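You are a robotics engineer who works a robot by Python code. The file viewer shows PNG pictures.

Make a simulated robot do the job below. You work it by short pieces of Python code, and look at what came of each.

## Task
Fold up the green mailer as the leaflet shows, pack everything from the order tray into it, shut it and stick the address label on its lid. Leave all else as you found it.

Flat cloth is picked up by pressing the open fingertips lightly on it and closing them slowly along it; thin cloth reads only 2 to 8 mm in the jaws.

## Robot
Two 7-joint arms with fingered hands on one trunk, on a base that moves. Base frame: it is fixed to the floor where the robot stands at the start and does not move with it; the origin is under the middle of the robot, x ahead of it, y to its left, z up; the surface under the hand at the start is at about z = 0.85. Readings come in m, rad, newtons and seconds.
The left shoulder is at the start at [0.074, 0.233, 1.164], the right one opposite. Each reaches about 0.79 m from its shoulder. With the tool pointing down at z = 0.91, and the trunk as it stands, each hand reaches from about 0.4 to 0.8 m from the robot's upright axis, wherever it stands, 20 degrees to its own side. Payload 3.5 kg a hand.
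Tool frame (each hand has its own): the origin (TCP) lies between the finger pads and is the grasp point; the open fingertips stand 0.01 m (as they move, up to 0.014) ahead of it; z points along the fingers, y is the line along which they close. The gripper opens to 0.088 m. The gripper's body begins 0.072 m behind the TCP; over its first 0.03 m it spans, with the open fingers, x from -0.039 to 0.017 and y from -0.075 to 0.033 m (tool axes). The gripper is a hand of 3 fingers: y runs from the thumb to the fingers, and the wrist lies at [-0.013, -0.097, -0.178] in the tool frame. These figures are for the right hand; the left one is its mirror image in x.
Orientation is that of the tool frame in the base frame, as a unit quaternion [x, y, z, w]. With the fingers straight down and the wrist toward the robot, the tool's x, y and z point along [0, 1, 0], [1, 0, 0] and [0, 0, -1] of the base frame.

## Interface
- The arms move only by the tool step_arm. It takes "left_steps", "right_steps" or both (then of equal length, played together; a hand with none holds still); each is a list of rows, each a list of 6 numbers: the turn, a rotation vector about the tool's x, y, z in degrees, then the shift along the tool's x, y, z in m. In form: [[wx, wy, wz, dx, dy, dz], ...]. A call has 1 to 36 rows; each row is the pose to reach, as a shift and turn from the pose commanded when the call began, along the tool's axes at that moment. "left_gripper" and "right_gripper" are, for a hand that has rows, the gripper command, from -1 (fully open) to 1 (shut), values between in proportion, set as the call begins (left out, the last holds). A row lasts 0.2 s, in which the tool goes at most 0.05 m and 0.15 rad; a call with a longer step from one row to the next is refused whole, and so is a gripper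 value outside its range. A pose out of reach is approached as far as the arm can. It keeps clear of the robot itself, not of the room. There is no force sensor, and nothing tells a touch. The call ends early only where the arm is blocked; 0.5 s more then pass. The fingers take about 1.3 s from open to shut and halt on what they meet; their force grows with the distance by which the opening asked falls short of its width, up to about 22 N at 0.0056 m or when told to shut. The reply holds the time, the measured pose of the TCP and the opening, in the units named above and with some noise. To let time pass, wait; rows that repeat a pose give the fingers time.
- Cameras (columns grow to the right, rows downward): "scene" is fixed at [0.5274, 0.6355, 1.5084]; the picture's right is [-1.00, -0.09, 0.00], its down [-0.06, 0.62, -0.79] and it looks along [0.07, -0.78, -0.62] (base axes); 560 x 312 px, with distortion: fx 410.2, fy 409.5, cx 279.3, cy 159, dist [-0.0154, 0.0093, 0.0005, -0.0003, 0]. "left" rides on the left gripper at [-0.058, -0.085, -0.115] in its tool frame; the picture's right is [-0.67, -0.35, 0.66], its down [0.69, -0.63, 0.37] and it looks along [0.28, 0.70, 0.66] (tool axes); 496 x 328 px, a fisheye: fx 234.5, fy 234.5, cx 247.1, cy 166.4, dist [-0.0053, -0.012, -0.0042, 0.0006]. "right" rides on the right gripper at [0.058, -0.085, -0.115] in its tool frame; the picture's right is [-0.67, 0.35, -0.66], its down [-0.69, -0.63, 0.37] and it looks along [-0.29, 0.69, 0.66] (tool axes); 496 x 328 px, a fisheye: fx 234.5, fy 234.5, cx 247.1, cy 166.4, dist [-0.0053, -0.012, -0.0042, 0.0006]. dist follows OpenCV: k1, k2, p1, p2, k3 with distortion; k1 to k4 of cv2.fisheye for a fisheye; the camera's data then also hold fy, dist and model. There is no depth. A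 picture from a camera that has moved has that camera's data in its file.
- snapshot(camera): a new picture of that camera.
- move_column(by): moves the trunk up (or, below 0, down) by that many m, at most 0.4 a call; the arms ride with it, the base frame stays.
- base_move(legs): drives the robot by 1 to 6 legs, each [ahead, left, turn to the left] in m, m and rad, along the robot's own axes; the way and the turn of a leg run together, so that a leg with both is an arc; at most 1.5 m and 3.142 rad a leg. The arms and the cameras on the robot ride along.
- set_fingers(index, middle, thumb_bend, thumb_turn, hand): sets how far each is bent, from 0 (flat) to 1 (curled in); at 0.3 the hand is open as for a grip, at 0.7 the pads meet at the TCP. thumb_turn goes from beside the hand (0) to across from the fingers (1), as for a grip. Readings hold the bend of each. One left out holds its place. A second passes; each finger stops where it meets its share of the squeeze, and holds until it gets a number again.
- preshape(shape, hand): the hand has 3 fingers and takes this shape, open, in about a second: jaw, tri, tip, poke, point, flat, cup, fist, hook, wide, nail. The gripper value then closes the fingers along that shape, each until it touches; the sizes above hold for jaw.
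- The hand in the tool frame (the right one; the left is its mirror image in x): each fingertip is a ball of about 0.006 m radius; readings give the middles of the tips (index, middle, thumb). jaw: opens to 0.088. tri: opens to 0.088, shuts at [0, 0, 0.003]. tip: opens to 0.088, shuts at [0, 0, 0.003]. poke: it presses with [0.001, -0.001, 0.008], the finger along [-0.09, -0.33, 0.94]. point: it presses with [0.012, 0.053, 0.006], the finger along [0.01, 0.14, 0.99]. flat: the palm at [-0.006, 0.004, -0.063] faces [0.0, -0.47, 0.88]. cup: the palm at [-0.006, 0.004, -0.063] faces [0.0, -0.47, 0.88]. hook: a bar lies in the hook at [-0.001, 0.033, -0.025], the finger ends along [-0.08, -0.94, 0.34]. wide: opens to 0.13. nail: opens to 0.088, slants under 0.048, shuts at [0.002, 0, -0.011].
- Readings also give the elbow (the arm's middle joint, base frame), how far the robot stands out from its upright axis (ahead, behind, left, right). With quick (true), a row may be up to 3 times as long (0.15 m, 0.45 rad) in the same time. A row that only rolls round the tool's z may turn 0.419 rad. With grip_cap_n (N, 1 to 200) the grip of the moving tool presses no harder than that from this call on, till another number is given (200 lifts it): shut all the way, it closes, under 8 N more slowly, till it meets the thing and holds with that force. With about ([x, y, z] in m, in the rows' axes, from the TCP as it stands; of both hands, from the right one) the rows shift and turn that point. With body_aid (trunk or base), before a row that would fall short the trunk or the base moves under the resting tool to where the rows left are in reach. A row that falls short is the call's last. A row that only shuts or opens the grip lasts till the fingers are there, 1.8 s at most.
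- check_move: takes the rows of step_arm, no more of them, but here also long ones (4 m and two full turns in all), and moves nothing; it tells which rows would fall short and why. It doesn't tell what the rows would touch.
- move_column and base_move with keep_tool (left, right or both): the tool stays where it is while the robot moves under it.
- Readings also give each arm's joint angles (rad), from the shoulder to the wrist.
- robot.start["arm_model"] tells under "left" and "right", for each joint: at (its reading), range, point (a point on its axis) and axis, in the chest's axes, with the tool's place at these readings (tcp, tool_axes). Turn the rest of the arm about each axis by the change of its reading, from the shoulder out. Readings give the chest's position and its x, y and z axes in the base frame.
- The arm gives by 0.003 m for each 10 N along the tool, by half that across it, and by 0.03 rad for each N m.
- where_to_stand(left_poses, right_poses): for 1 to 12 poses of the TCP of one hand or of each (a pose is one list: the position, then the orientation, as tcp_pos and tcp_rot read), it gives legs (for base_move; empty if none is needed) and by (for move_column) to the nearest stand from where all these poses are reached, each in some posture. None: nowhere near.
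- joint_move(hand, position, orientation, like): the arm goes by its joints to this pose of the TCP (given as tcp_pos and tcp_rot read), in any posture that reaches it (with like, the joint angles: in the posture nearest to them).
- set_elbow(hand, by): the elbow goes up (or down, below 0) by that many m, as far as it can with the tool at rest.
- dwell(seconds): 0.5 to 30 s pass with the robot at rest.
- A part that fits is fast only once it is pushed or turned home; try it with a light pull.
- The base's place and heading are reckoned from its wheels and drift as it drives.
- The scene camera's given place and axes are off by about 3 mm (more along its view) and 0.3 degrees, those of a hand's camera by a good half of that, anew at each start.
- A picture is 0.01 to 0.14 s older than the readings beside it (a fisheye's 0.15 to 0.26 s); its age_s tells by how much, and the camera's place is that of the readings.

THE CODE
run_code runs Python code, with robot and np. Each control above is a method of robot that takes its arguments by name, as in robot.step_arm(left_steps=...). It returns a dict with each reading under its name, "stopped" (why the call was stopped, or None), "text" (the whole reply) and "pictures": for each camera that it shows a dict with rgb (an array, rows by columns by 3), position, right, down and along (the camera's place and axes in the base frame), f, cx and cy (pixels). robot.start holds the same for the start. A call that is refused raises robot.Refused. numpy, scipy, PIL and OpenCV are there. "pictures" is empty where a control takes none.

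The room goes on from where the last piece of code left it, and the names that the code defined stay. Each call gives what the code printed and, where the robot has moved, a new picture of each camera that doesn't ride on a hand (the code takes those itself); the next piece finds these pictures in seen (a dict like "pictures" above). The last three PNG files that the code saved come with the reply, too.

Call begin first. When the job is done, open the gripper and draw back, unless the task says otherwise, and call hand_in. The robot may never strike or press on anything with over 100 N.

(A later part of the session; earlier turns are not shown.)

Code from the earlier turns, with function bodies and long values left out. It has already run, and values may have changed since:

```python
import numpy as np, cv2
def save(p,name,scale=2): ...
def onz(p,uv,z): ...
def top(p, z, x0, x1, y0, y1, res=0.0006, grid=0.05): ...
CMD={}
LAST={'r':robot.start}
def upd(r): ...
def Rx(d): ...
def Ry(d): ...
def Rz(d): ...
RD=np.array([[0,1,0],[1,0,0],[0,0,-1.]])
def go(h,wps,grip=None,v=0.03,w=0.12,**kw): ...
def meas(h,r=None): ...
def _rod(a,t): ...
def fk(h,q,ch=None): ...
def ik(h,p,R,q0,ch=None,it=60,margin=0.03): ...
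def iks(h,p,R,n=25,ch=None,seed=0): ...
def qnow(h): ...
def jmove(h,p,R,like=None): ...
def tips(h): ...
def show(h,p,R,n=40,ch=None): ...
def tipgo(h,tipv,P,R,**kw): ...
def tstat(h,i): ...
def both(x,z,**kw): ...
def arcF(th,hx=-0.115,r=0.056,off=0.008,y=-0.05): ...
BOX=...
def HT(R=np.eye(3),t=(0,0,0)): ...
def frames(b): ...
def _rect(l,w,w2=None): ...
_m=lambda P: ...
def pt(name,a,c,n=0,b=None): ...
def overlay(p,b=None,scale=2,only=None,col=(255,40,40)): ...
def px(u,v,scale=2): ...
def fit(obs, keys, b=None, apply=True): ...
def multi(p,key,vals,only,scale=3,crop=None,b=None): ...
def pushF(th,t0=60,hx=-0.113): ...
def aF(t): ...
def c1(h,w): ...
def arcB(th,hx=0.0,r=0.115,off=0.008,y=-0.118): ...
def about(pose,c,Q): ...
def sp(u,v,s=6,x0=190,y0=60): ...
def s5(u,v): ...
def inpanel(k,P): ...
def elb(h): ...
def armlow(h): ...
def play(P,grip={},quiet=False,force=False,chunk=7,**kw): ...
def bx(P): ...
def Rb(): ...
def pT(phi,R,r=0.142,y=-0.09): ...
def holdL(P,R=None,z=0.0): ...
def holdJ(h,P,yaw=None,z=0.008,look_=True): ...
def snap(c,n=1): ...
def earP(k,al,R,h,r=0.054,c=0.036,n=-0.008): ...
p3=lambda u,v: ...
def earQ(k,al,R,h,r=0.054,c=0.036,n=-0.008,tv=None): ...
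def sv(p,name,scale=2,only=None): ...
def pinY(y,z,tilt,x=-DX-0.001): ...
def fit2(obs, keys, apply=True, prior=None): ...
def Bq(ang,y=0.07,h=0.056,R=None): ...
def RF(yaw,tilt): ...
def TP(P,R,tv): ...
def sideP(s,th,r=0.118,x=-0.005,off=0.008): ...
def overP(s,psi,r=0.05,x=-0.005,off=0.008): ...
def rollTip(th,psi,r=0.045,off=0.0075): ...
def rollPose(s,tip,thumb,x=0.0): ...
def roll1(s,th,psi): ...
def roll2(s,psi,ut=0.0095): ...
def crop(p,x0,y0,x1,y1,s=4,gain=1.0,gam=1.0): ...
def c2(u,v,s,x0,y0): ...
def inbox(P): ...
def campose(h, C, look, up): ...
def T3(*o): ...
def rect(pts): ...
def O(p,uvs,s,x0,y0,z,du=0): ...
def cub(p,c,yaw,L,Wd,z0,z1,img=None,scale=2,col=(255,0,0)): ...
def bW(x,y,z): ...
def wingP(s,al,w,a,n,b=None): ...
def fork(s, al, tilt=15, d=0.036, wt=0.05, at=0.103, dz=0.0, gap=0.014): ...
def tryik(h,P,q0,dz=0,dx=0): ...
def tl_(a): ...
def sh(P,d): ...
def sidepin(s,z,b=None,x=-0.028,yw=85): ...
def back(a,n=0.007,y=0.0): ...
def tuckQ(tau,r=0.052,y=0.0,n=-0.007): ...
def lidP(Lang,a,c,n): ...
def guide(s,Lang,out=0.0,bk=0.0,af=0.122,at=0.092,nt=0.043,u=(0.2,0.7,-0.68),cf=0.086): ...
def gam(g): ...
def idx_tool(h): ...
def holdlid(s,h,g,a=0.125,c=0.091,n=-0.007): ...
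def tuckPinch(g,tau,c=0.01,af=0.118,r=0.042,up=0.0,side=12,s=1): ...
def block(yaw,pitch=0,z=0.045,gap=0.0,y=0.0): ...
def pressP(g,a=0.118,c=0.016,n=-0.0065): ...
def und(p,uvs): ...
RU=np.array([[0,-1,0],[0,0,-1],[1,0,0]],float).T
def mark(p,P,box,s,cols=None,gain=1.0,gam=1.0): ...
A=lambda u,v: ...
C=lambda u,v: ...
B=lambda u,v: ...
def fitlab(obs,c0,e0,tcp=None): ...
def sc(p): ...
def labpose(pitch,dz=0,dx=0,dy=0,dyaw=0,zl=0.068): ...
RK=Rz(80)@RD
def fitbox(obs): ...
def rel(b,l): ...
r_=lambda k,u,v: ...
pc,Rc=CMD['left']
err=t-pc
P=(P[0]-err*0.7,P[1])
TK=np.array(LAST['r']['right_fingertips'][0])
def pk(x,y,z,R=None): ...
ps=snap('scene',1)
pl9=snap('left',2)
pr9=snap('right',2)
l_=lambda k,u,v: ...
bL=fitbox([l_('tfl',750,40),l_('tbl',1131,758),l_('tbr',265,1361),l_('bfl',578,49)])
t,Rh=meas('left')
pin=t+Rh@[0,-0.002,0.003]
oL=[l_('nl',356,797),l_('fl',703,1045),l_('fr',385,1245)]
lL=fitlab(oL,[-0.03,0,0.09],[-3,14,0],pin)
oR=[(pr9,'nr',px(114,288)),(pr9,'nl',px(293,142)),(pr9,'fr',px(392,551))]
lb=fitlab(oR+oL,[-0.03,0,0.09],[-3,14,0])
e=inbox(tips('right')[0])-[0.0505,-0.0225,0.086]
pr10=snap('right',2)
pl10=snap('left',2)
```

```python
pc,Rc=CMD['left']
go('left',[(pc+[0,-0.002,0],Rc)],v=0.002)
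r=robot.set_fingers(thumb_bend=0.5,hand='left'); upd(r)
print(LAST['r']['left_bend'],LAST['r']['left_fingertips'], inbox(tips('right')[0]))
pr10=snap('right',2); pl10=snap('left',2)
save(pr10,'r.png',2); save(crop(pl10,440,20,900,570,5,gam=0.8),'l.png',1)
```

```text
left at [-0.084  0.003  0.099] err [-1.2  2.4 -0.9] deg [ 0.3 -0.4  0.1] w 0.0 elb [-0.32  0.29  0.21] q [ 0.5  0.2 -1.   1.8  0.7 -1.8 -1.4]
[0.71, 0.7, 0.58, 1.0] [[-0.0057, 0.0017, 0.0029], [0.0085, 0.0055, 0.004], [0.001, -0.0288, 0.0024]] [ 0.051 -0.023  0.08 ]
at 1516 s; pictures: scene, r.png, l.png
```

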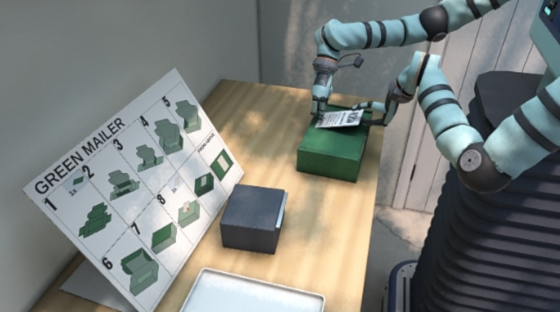

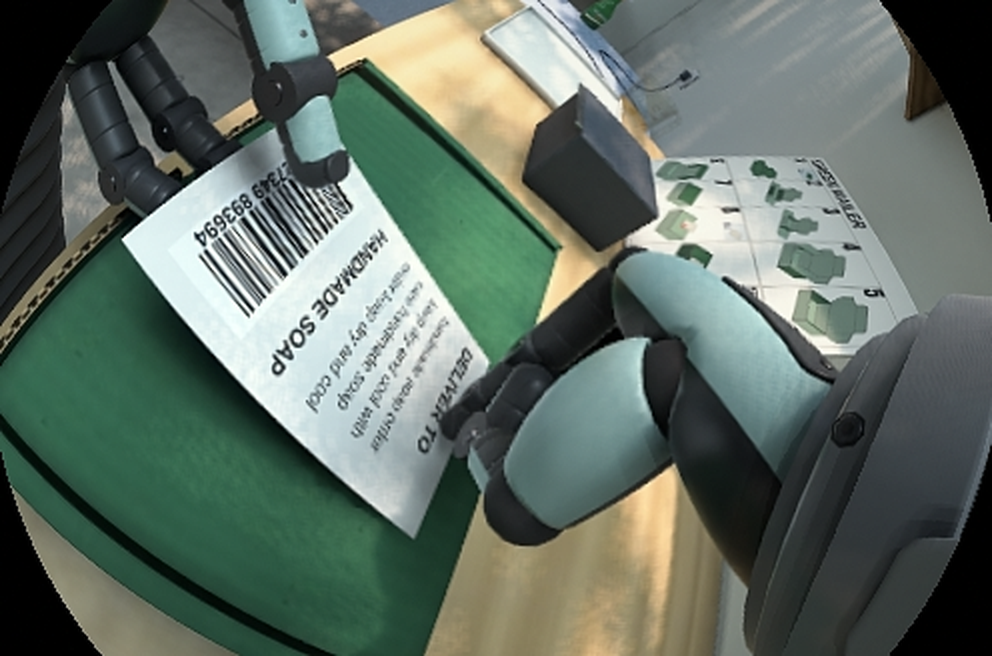

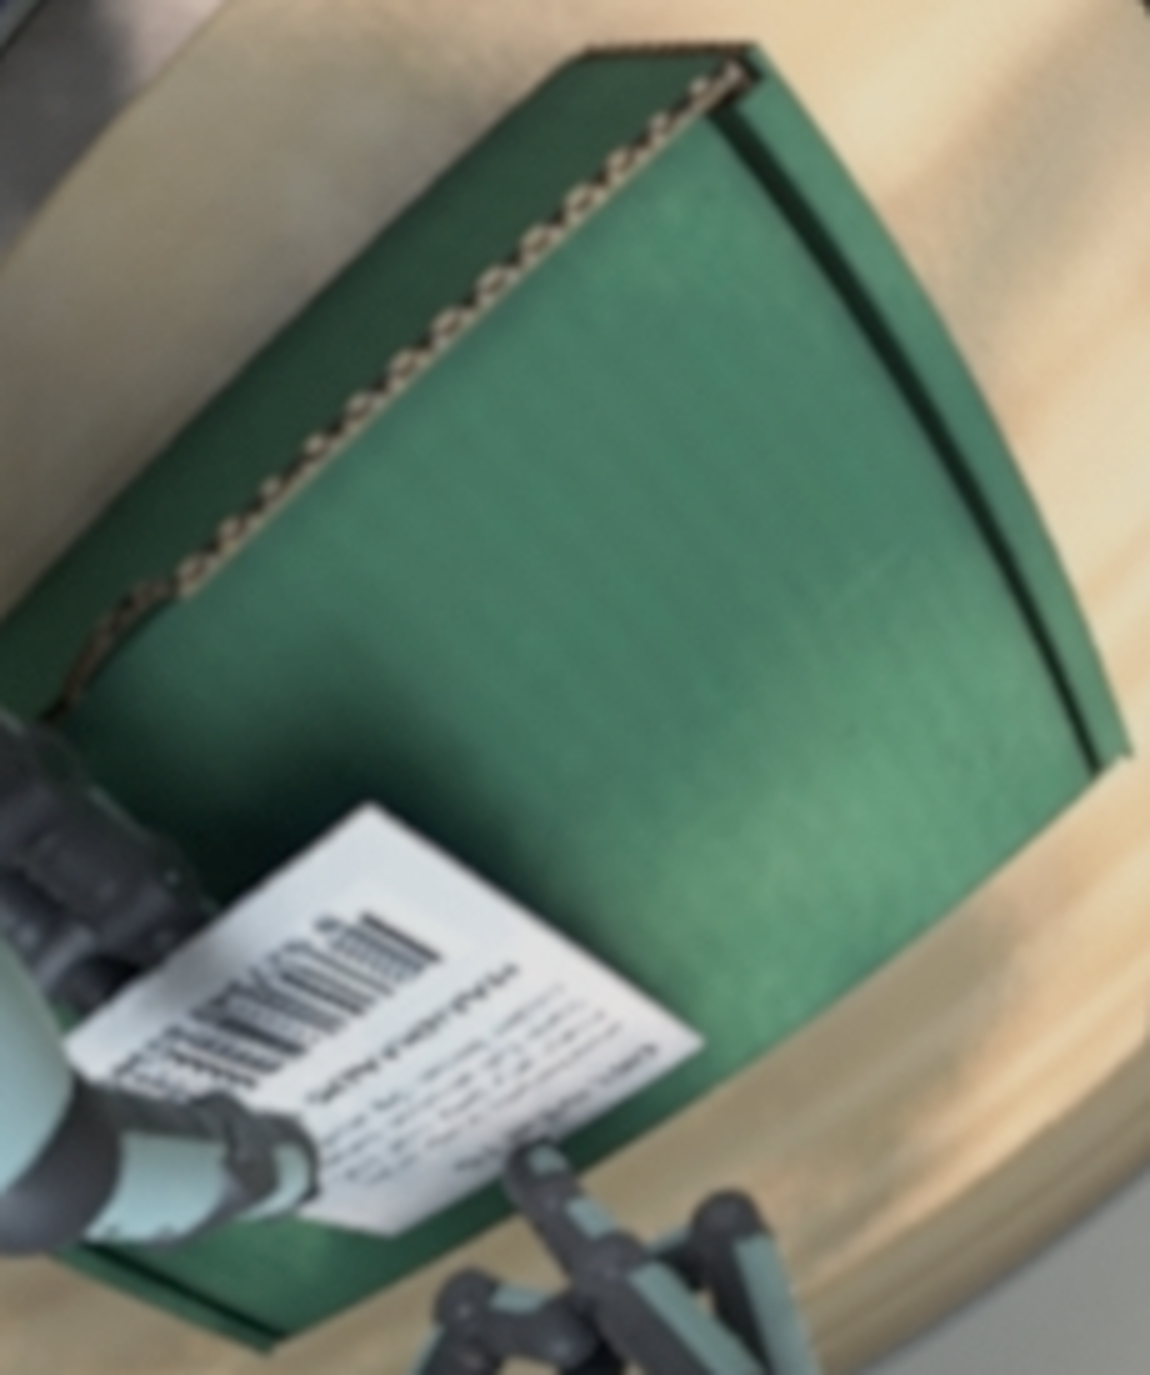

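```python
pc2,Rc2=CMD['right']
go('right',[(pc2+[0,0,-0.001],Rc2)],v=0.002); print(inbox(tips('right')[0]))
pc,Rc=CMD['left']; ux=Rz(BOX['yaw'])@np.array([1.,0,0])
go('left',[(pc-0.008*ux,Rc)],v=0.004)
print(LAST['r']['left_bend'])
pr11=snap('right',2); pl11=snap('left',2)
save(pr11,'r.png',2); save(crop(pl11,440,20,900,570,5,gam=0.8),'l.png',1)
```

```text
right at [ 0.013 -0.005  0.083] err [-1.5  1.4  4.5] deg [ 0.5 -0.1  0.2] w 0.0001 elb [-0.25 -0.24  0.27] q [ 0.8  0.2 -0.5  1.   1.5 -1.4 -0.5]
[ 0.051 -0.023  0.079]
left at [-0.089  0.003  0.099] err [ 1.2  1.8 -1.6] deg [ 0.3 -0.4 -0. ] w 0.014 elb [-0.32  0.29  0.2 ] q [ 0.5  0.2 -1.   1.8  0.6 -1.8 -1.4]
[0.71, 0.7, 0.6, 1.0]
at 1518 s; pictures: scene, r.png, l.png
```

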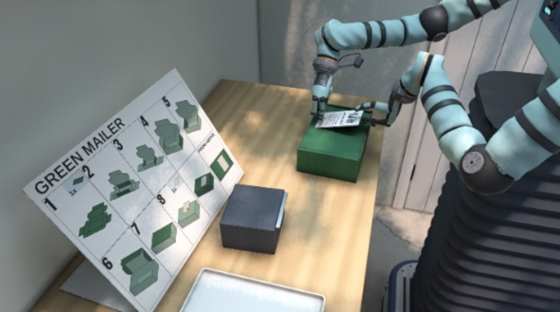

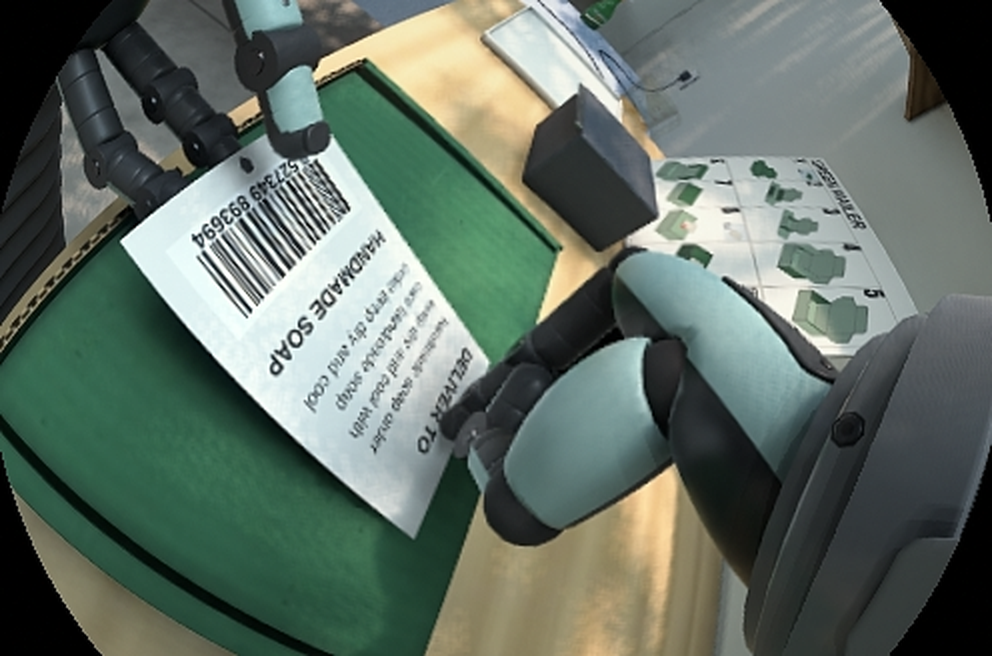

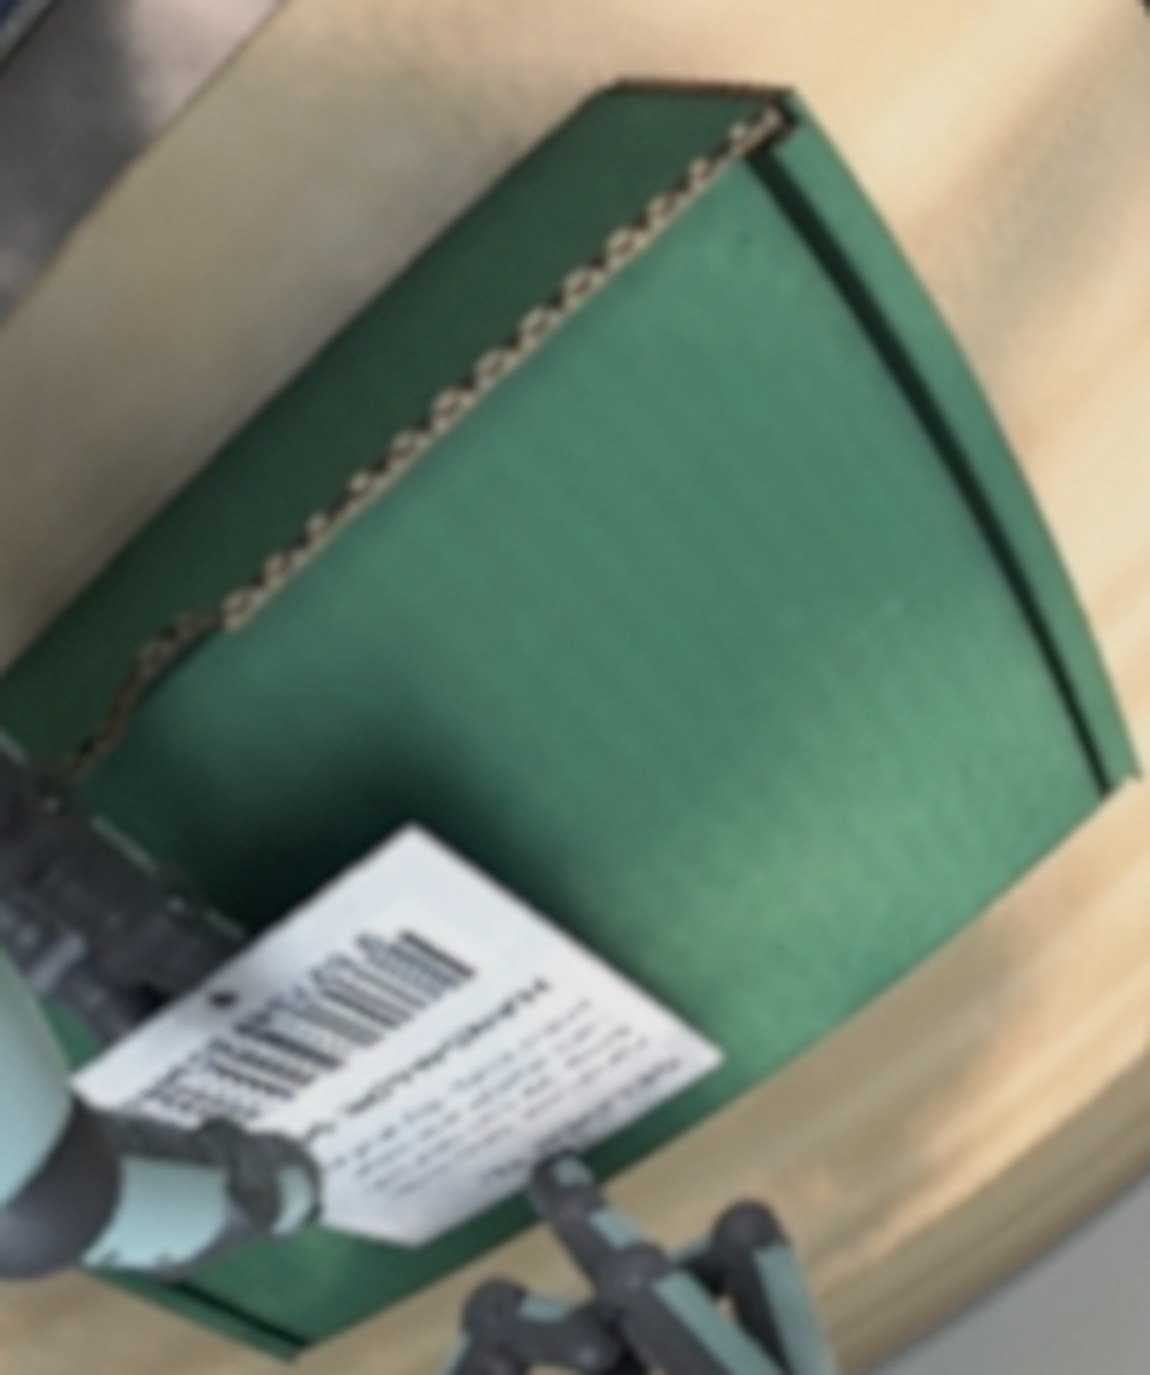

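```python
go('left',[(pc-0.03*ux,Rc)],v=0.004)
print(inbox(tips('right')[0]))
pr11=snap('right',2); pl11=snap('left',2); ps=snap('scene',1)
save(pr11,'r.png',2); save(pl11,'l.png',2); save(crop(ps,540,60,900,400,5),'s.png',1)
```

```text
left at [-0.113  0.005  0.099] err [-0.5  2.5 -1.3] deg [ 0.3 -0.4  0.1] w 0.0158 elb [-0.33  0.29  0.2 ] q [ 0.5  0.2 -1.   1.9  0.6 -1.8 -1.4]
[ 0.053 -0.014  0.079]
at 1519 s; pictures: scene, r.png, l.png, s.png
```

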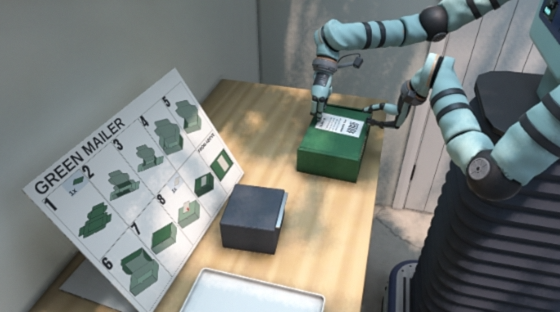

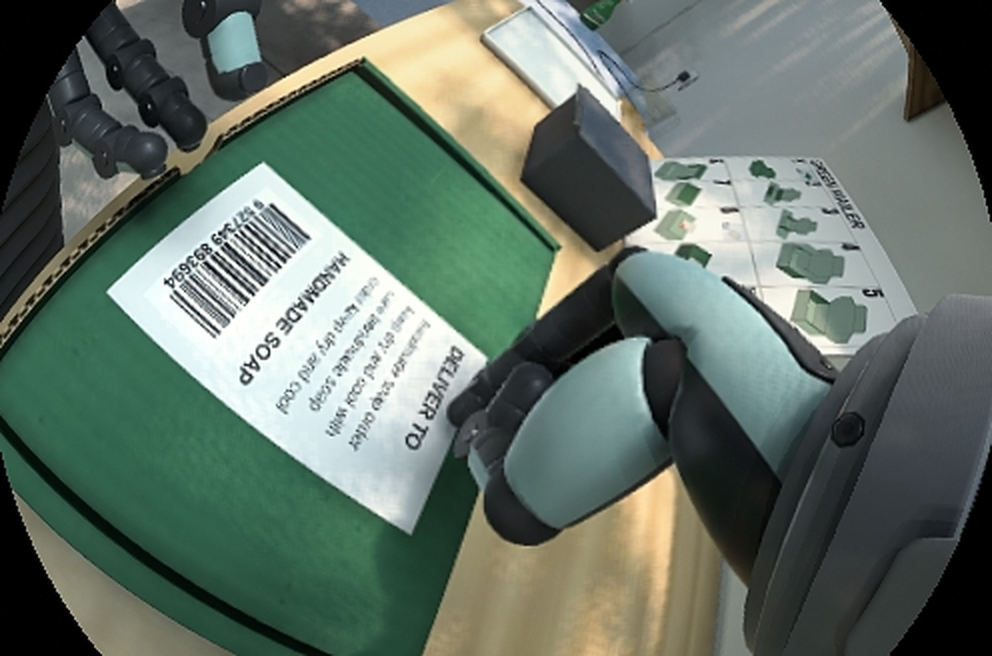

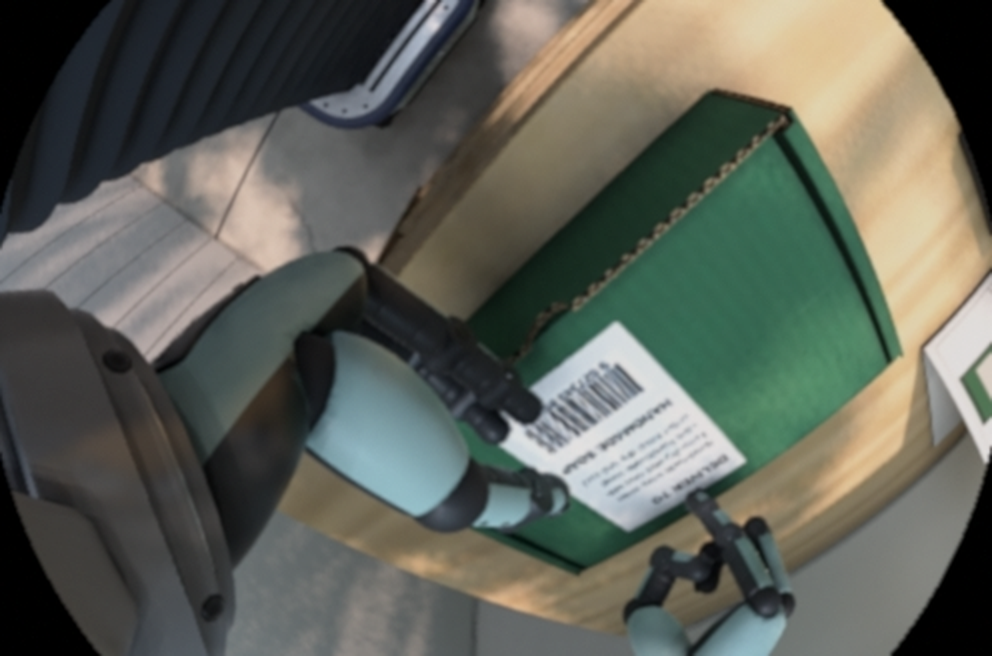

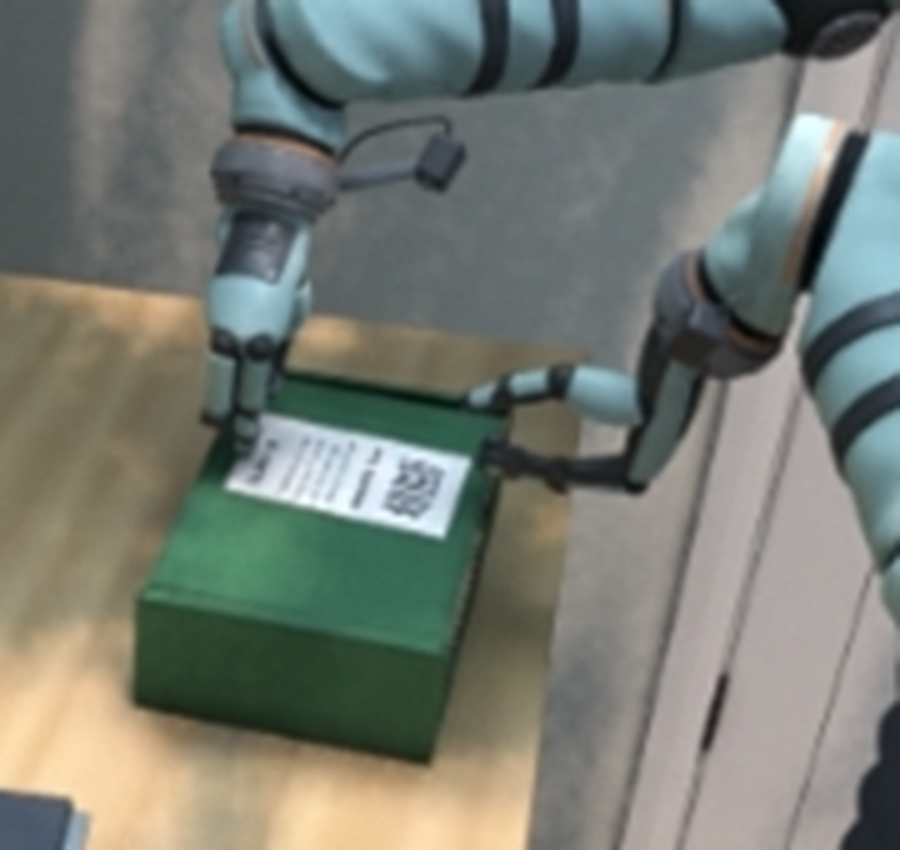

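```python
pc,Rc=CMD['left']
go('right',[pk(0.0505,-0.022,0.10)],v=0.01)
go('left',[(pc+[-0.01,0,0.03],Rc),(np.array([-0.10,0.17,0.17]),Rz(-20)@Rc)],v=0.03)
print(LAST['r']['right_fingertips'], LAST['r']['right_bend'])
go('right',[pk(0.07,-0.07,0.135)],v=0.02)
pr12=snap('right',2); ps=snap('scene',1)
save(crop(pr12,20,30,520,550,5,gam=0.8),'r.png',1); save(top(pr12,0.0712,-0.14,0.07,-0.12,0.16,0.0003),'t.png',1)
```

```text
right at [ 0.011 -0.003  0.103] err [-2.4  2.1  1.7] deg [0.5 0.1 0.3] w 0.0001 elb [-0.24 -0.24  0.28] q [ 0.8  0.2 -0.5  1.1  1.5 -1.5 -0.5]
left at [-0.1    0.172  0.169] err [-0.2  2.  -0.7] deg [ 0.2 -0.2 -0.1] w 0.0159 elb [-0.37  0.47  0.28] q [ 0.4  0.9 -0.7  2.3  1.1 -1.5 -2. ]
[[0.0017, 0.0003, 0.0028], [-0.0074, -0.0028, -0.0395], [0.0047, -0.0037, -0.0351]] [0.71, 0.93, 1.0, 1.0]
right at [ 0.031 -0.053  0.136] err [ 0.9  1.3 -1.1] deg [0.5 0.1 0.3] w 0.0001 elb [-0.24 -0.27  0.29] q [ 0.8  0.3 -0.5  1.1  1.7 -1.6 -0.5]
at 1525 s; pictures: scene, r.png, t.png
```

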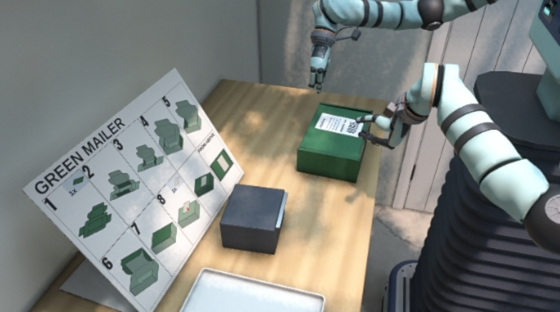

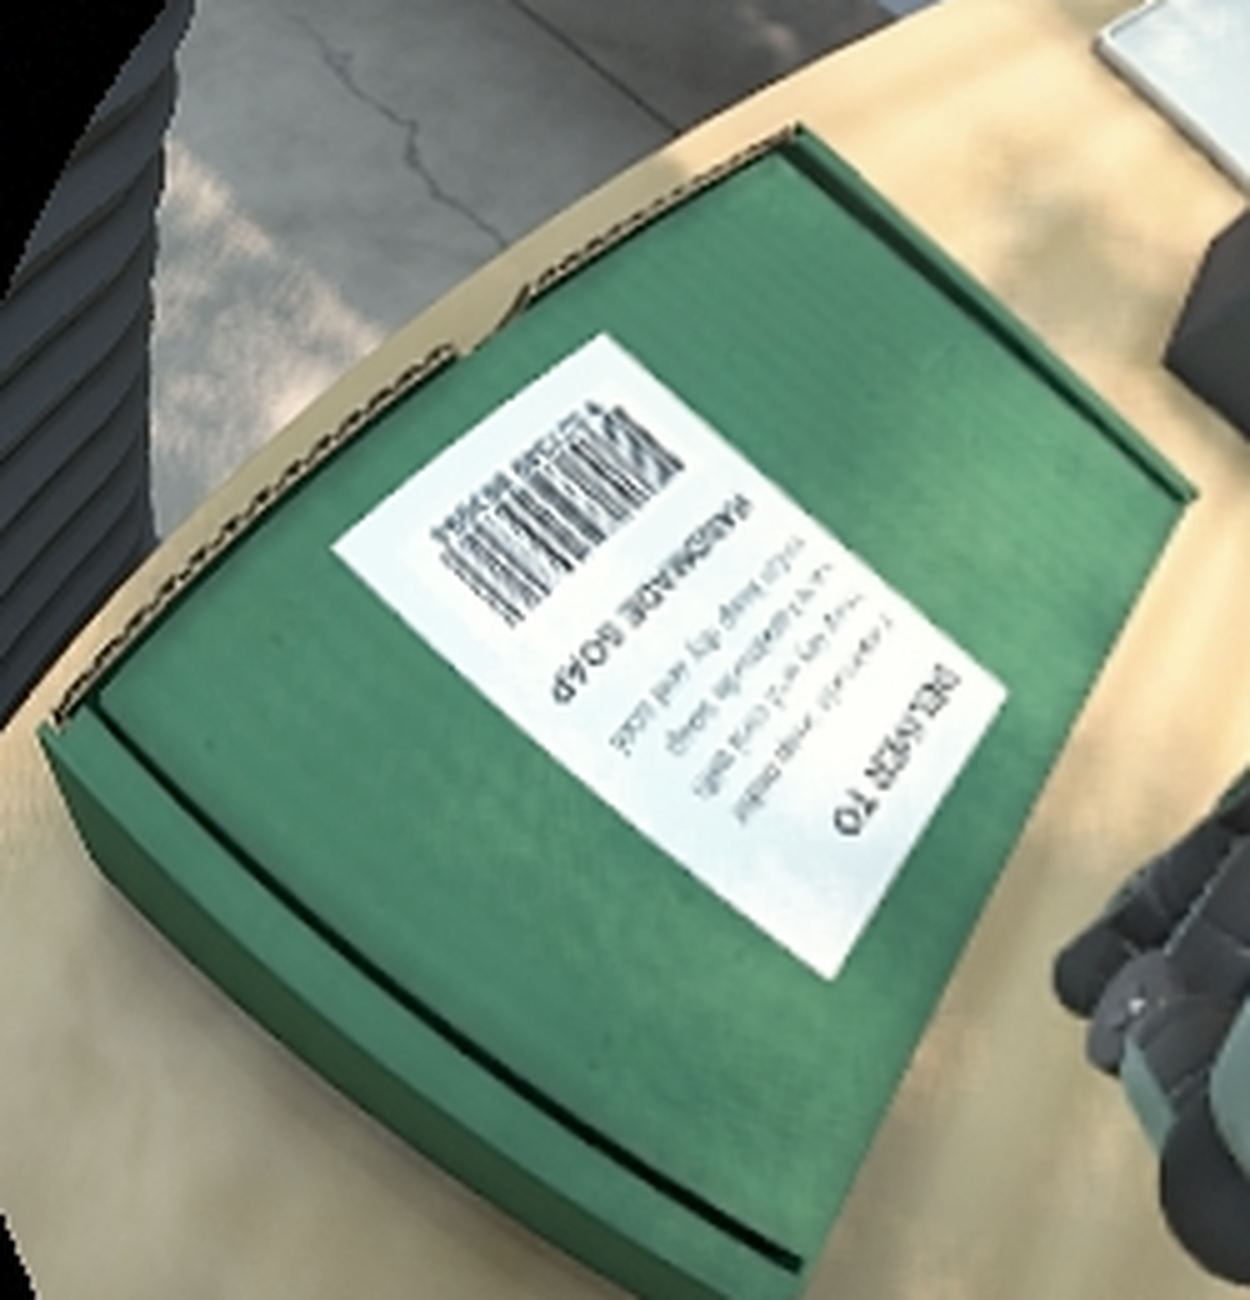

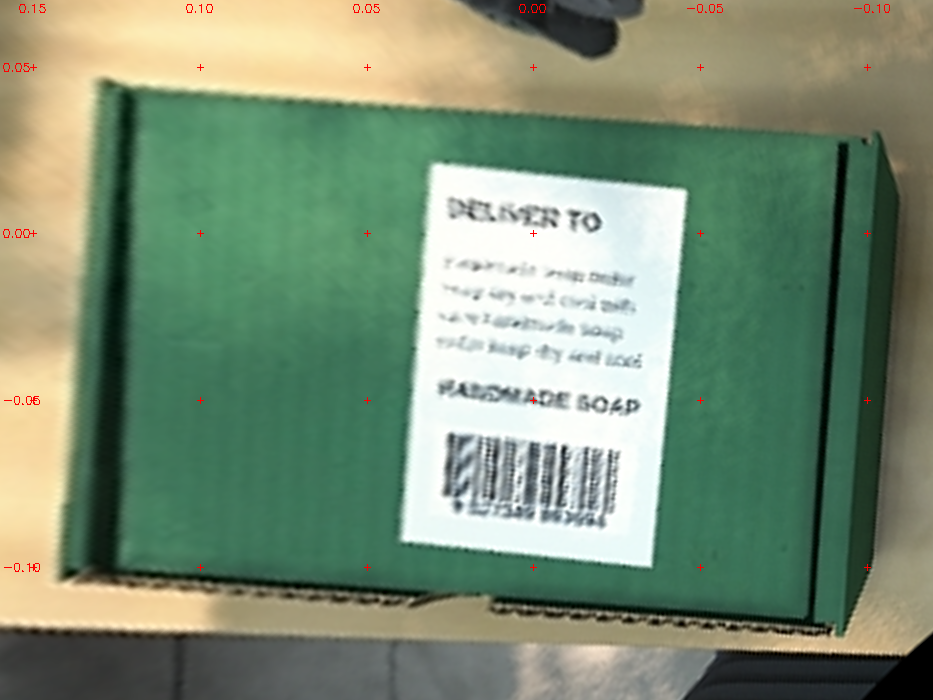

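```python
TK=np.array([0.0017,-0.0005,0.0025])
def dab(x,y,z):
    go('right',[pk(x,y,0.092)],v=0.025,quiet=True)
    go('right',[pk(x,y,0.081)],v=0.008,quiet=True)
    go('right',[pk(x,y,z)],v=0.003,quiet=True)
    r=robot.dwell(seconds=1.2); upd(r)
    print((x,y,z),'tip',np.round(inbox(tips('right')[0])*1000,1),'err',np.round((meas('right')[0]-CMD['right'][0])*1000,1),LAST['r']['right_fingertips'][0])
    go('right',[pk(x,y,0.092)],v=0.01,quiet=True)
dab(0.0,-0.022,0.0725)
dab(0.04,-0.046,0.074)
dab(0.04,0.002,0.074)
pr13=snap('right',1); save(pr13,'r.png',2)
```

```text
(0.0, -0.022, 0.0725) tip [ -0.9 -21.2  76.2] err [-1.1  1.1  4.9] [0.0014, -0.0007, 0.0027]
(0.04, -0.046, 0.074) tip [ 40.4 -43.5  76.2] err [0.7 2.4 3.3] [0.0018, -0.0005, 0.0026]
(0.04, 0.002, 0.074) tip [37.9  4.9 76. ] err [-1.5  3.8  1.9] [0.002, -0.0013, 0.0014]
at 1540 s; pictures: scene, r.png
```

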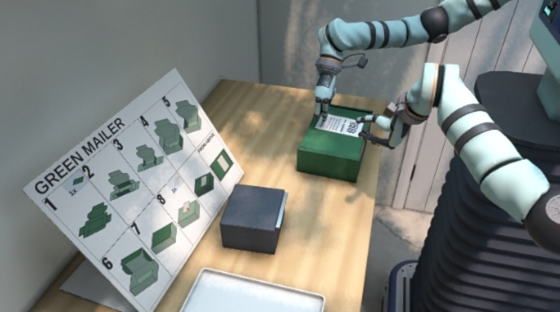

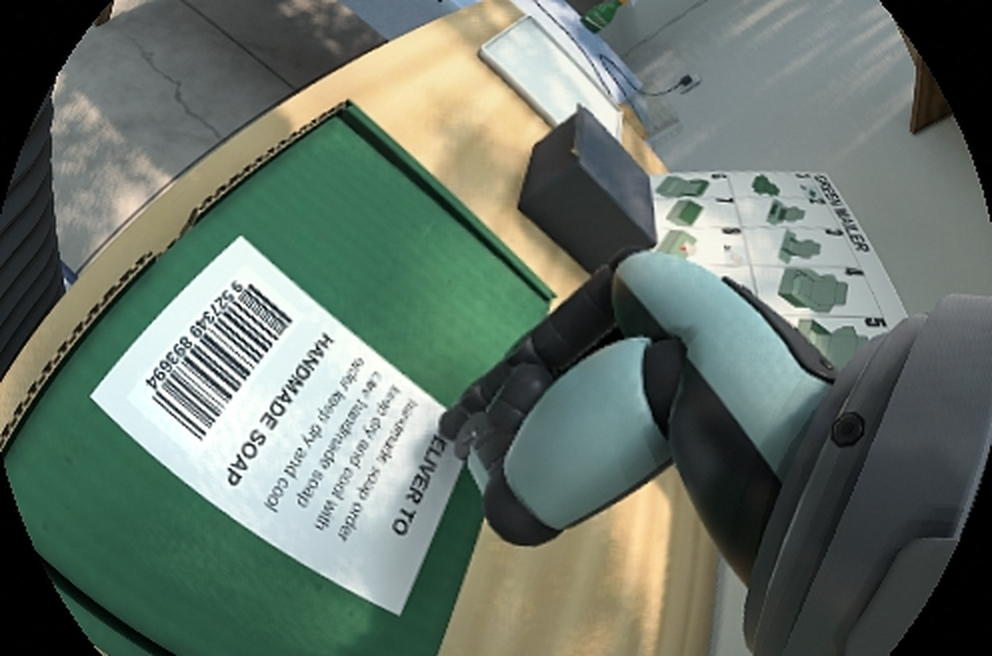

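```python
dab(0.0,0.004,0.072)
dab(-0.042,0.002,0.071)
dab(-0.044,-0.022,0.071)
dab(-0.042,-0.046,0.071)
dab(0.0,-0.048,0.072)
dab(0.0,-0.022,0.0705)
go('right',[pk(0.07,-0.07,0.14)],v=0.025)
r=robot.dwell(seconds=5); upd(r)
pr13=snap('right',2); pl13=snap('left',2)
save(crop(pr13,20,30,560,590,4,gam=0.8),'r.png',1); save(top(pr13,0.0705,-0.14,0.07,-0.12,0.16,0.0003),'t.png',1); save(pl13,'l.png',2)
```

```text
(0.0, 0.004, 0.072) tip [-0.8  5.3 75.7] err [-0.1  1.7  4.4] [0.0022, -0.001, 0.0022]
(-0.042, 0.002, 0.071) tip [-43.8   4.8  74.2] err [-1.7  2.   3.2] [0.0017, 0.0005, 0.0015]
(-0.044, -0.022, 0.071) tip [-44.5 -20.   73.9] err [-0.3  1.5  4.1] [0.0019, 0.0, 0.0027]
(-0.042, -0.046, 0.071) tip [-43.2 -45.4  74.8] err [-0.8  1.4  3.6] [0.0019, -0.0013, 0.0013]
(0.0, -0.048, 0.072) tip [ -0.5 -46.4  74.5] err [-0.2  2.2  3.1] [0.0018, -0.0011, 0.0021]
(0.0, -0.022, 0.0705) tip [ -2.1 -21.6  74. ] err [-1.3  2.9  3.4] [0.002, -0.0029, 0.0014]
right at [ 0.027 -0.053  0.143] err [-1.4  0.8  0.6] deg [0.2 0.1 0.3] w 0.0001 elb [-0.23 -0.28  0.3 ] q [ 0.9  0.4 -0.5  1.2  1.7 -1.6 -0.4]
at 1576 s; pictures: scene, r.png, t.png, l.png
```

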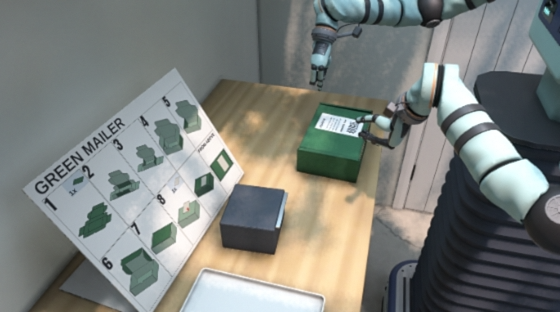

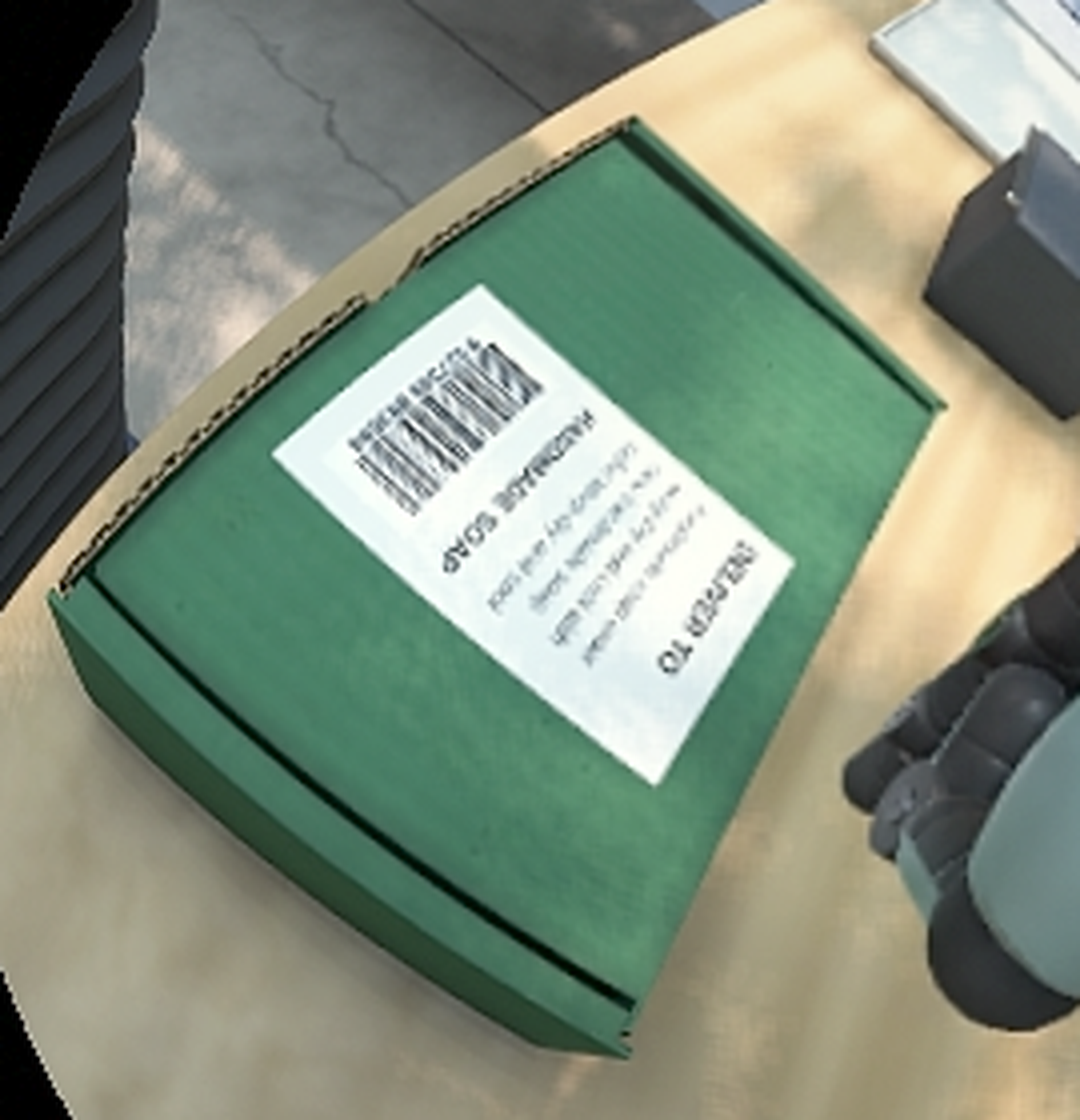

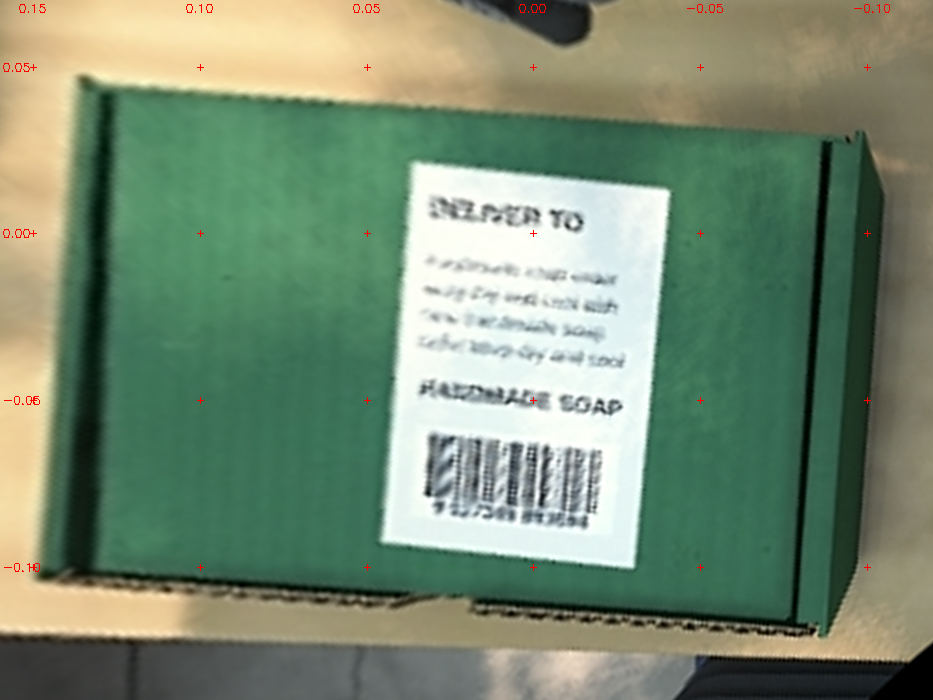

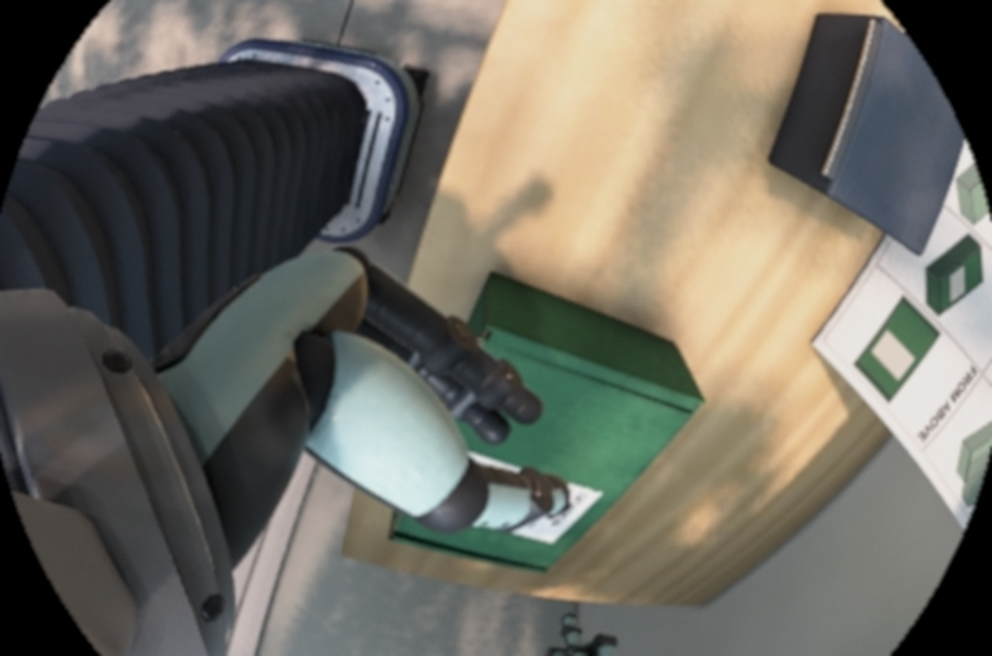

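```python
BOX.update(x=-0.0365,y=0.0252,yaw=-4.2)
RB=Rz(-65)@Ry(35)@RU
tp=np.array([0.002,0.003,0.003])
def blk(y,z=0.042): return (bW(0.0,y,z)-RB@tp,RB)
w=[blk(0.165,0.13),blk(0.15,0.045),blk(0.135)]
print(c1('left',w))
go('left',w,grip=1,v=0.025,w=0.1)
go('left',[blk(0.1245)],v=0.004)
print([np.round(inbox(x)*1000,1) for x in tips('left')])
go('right',[pk(0.0,-0.035,0.10)],v=0.025)
ps=snap('scene',1); pr14=snap('right',2)
save(crop(ps,540,60,900,460,4),'s.png',1); save(pr14,'r.png',2)
```

```text
left hand would fall short: row 2, 3 (row 2: joint 7 at its end (1 is at the shoulder); short by 0.086 m and 0.017 rad; another posture of the arm reaches the last pose; with body_aid the robot looks for a place from which the rows are in reach)
Traceback (most recent call last):
  File "code243", line 7, in <module>
    go('left',w,grip=1,v=0.025,w=0.1)
    ~~^^^^^^^^^^^^^^^^^^^^^^^^^^^^^^^
  File "code62", line 16, in play
    if 'every row is in reach' not in t or 'short' in t: raise RuntimeError('CHECK: '+t.split('\n')[0])
                                                         ^^^^^^^^^^^^^^^^^^^^^^^^^^^^^^^^^^^^^^^^^^^^^^
RuntimeError: CHECK: left hand would fall short: row 9, 10, 11, 12, 13 (row 9: joint 7 at its end (1 is at the shoulder); short by 0.02 m and 0.017 rad; another posture of the arm reaches the last pose; with body_aid the robot looks for a place from which the rows are in reach)
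at 1576 s; pictures: scene
```

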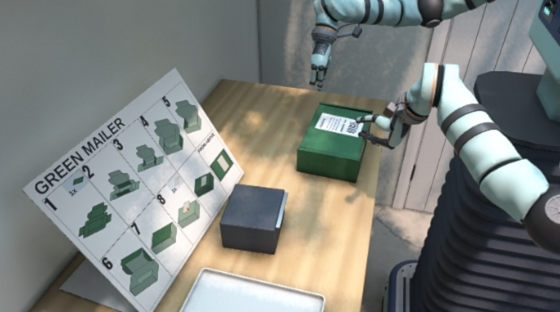

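```python
pc,Rc=CMD['left']
go('left',[(np.array([-0.07,0.28,0.23]),Rc)],grip=1,v=0.03)
r=jmove('left',np.array([-0.06,0.28,0.23]),RD,like=[0.6,1.2,-0.8,2.1,1.2,-1.3,1.4])
RB=Rz(BOX['yaw'])@Rx(-20)@RD
tp=np.array(LAST['r']['left_fingertips'][0]); print(LAST['r']['left_fingertips'])
def blk(y,z=0.048): return (bW(0.003,y,z)-RB@tp,RB)
w=[blk(0.165,0.13),blk(0.15,0.05),blk(0.135)]
print(c1('left',w))
go('left',w,grip=1,v=0.025,w=0.1)
go('left',[blk(0.125)],v=0.004)
print([np.round(inbox(x)*1000,1) for x in tips('left')])
go('right',[pk(0.0,-0.035,0.10)],v=0.025)
ps=snap('scene',1); pr14=snap('right',2); pl14=snap('left',2)
save(crop(ps,540,60,900,460,4),'s.png',1); save(pr14,'r.png',2); save(pl14,'l.png',2)
```

```text
left at [-0.068  0.281  0.229] err [ 1.8  1.1 -0.9] deg [ 0.2 -0.3  0.1] w 0.0003 elb [-0.4   0.53  0.36] q [ 0.3  1.2 -0.4  2.2  1.5 -1.3 -2.3]
left at [-0.06   0.281  0.23 ] q [ 0.71   1.26  -0.771  2.192  1.237 -1.517  1.546]
[[-0.0045, 0.0023, 0.0033], [0.0083, -0.0001, 0.0026], [0.0006, -0.0041, 0.0011]]
every row is in reach
left at [-0.023  0.161  0.049] err [ 2.3 -3.8 -0.7] deg [-0.2  0.   0. ] w 0.0003 elb [-0.32  0.43  0.27] q [ 0.5  0.7 -0.9  1.7  0.8 -0.9  1.3]
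left at [-0.025  0.153  0.049] err [ 1.4 -1.6 -1. ] deg [-0.3 -0.   0.1] w 0.0003 elb [-0.33  0.43  0.26] q [ 0.5  0.7 -0.9  1.7  0.8 -0.9  1.3]
[array([  4.6, 123.5,  46.1]), array([  2.2, 135.7,  42.3]), array([ -1.8, 129. ,  46.4])]
right at [-0.04  -0.008  0.104] err [-2.9  1.4  1.4] deg [ 0.1 -0.1  0.3] w 0.0001 elb [-0.27 -0.28  0.25] q [ 0.7  0.3 -0.6  1.4  1.5 -1.5 -0.3]
at 1587 s; pictures: scene, s.png, r.png, l.png
```

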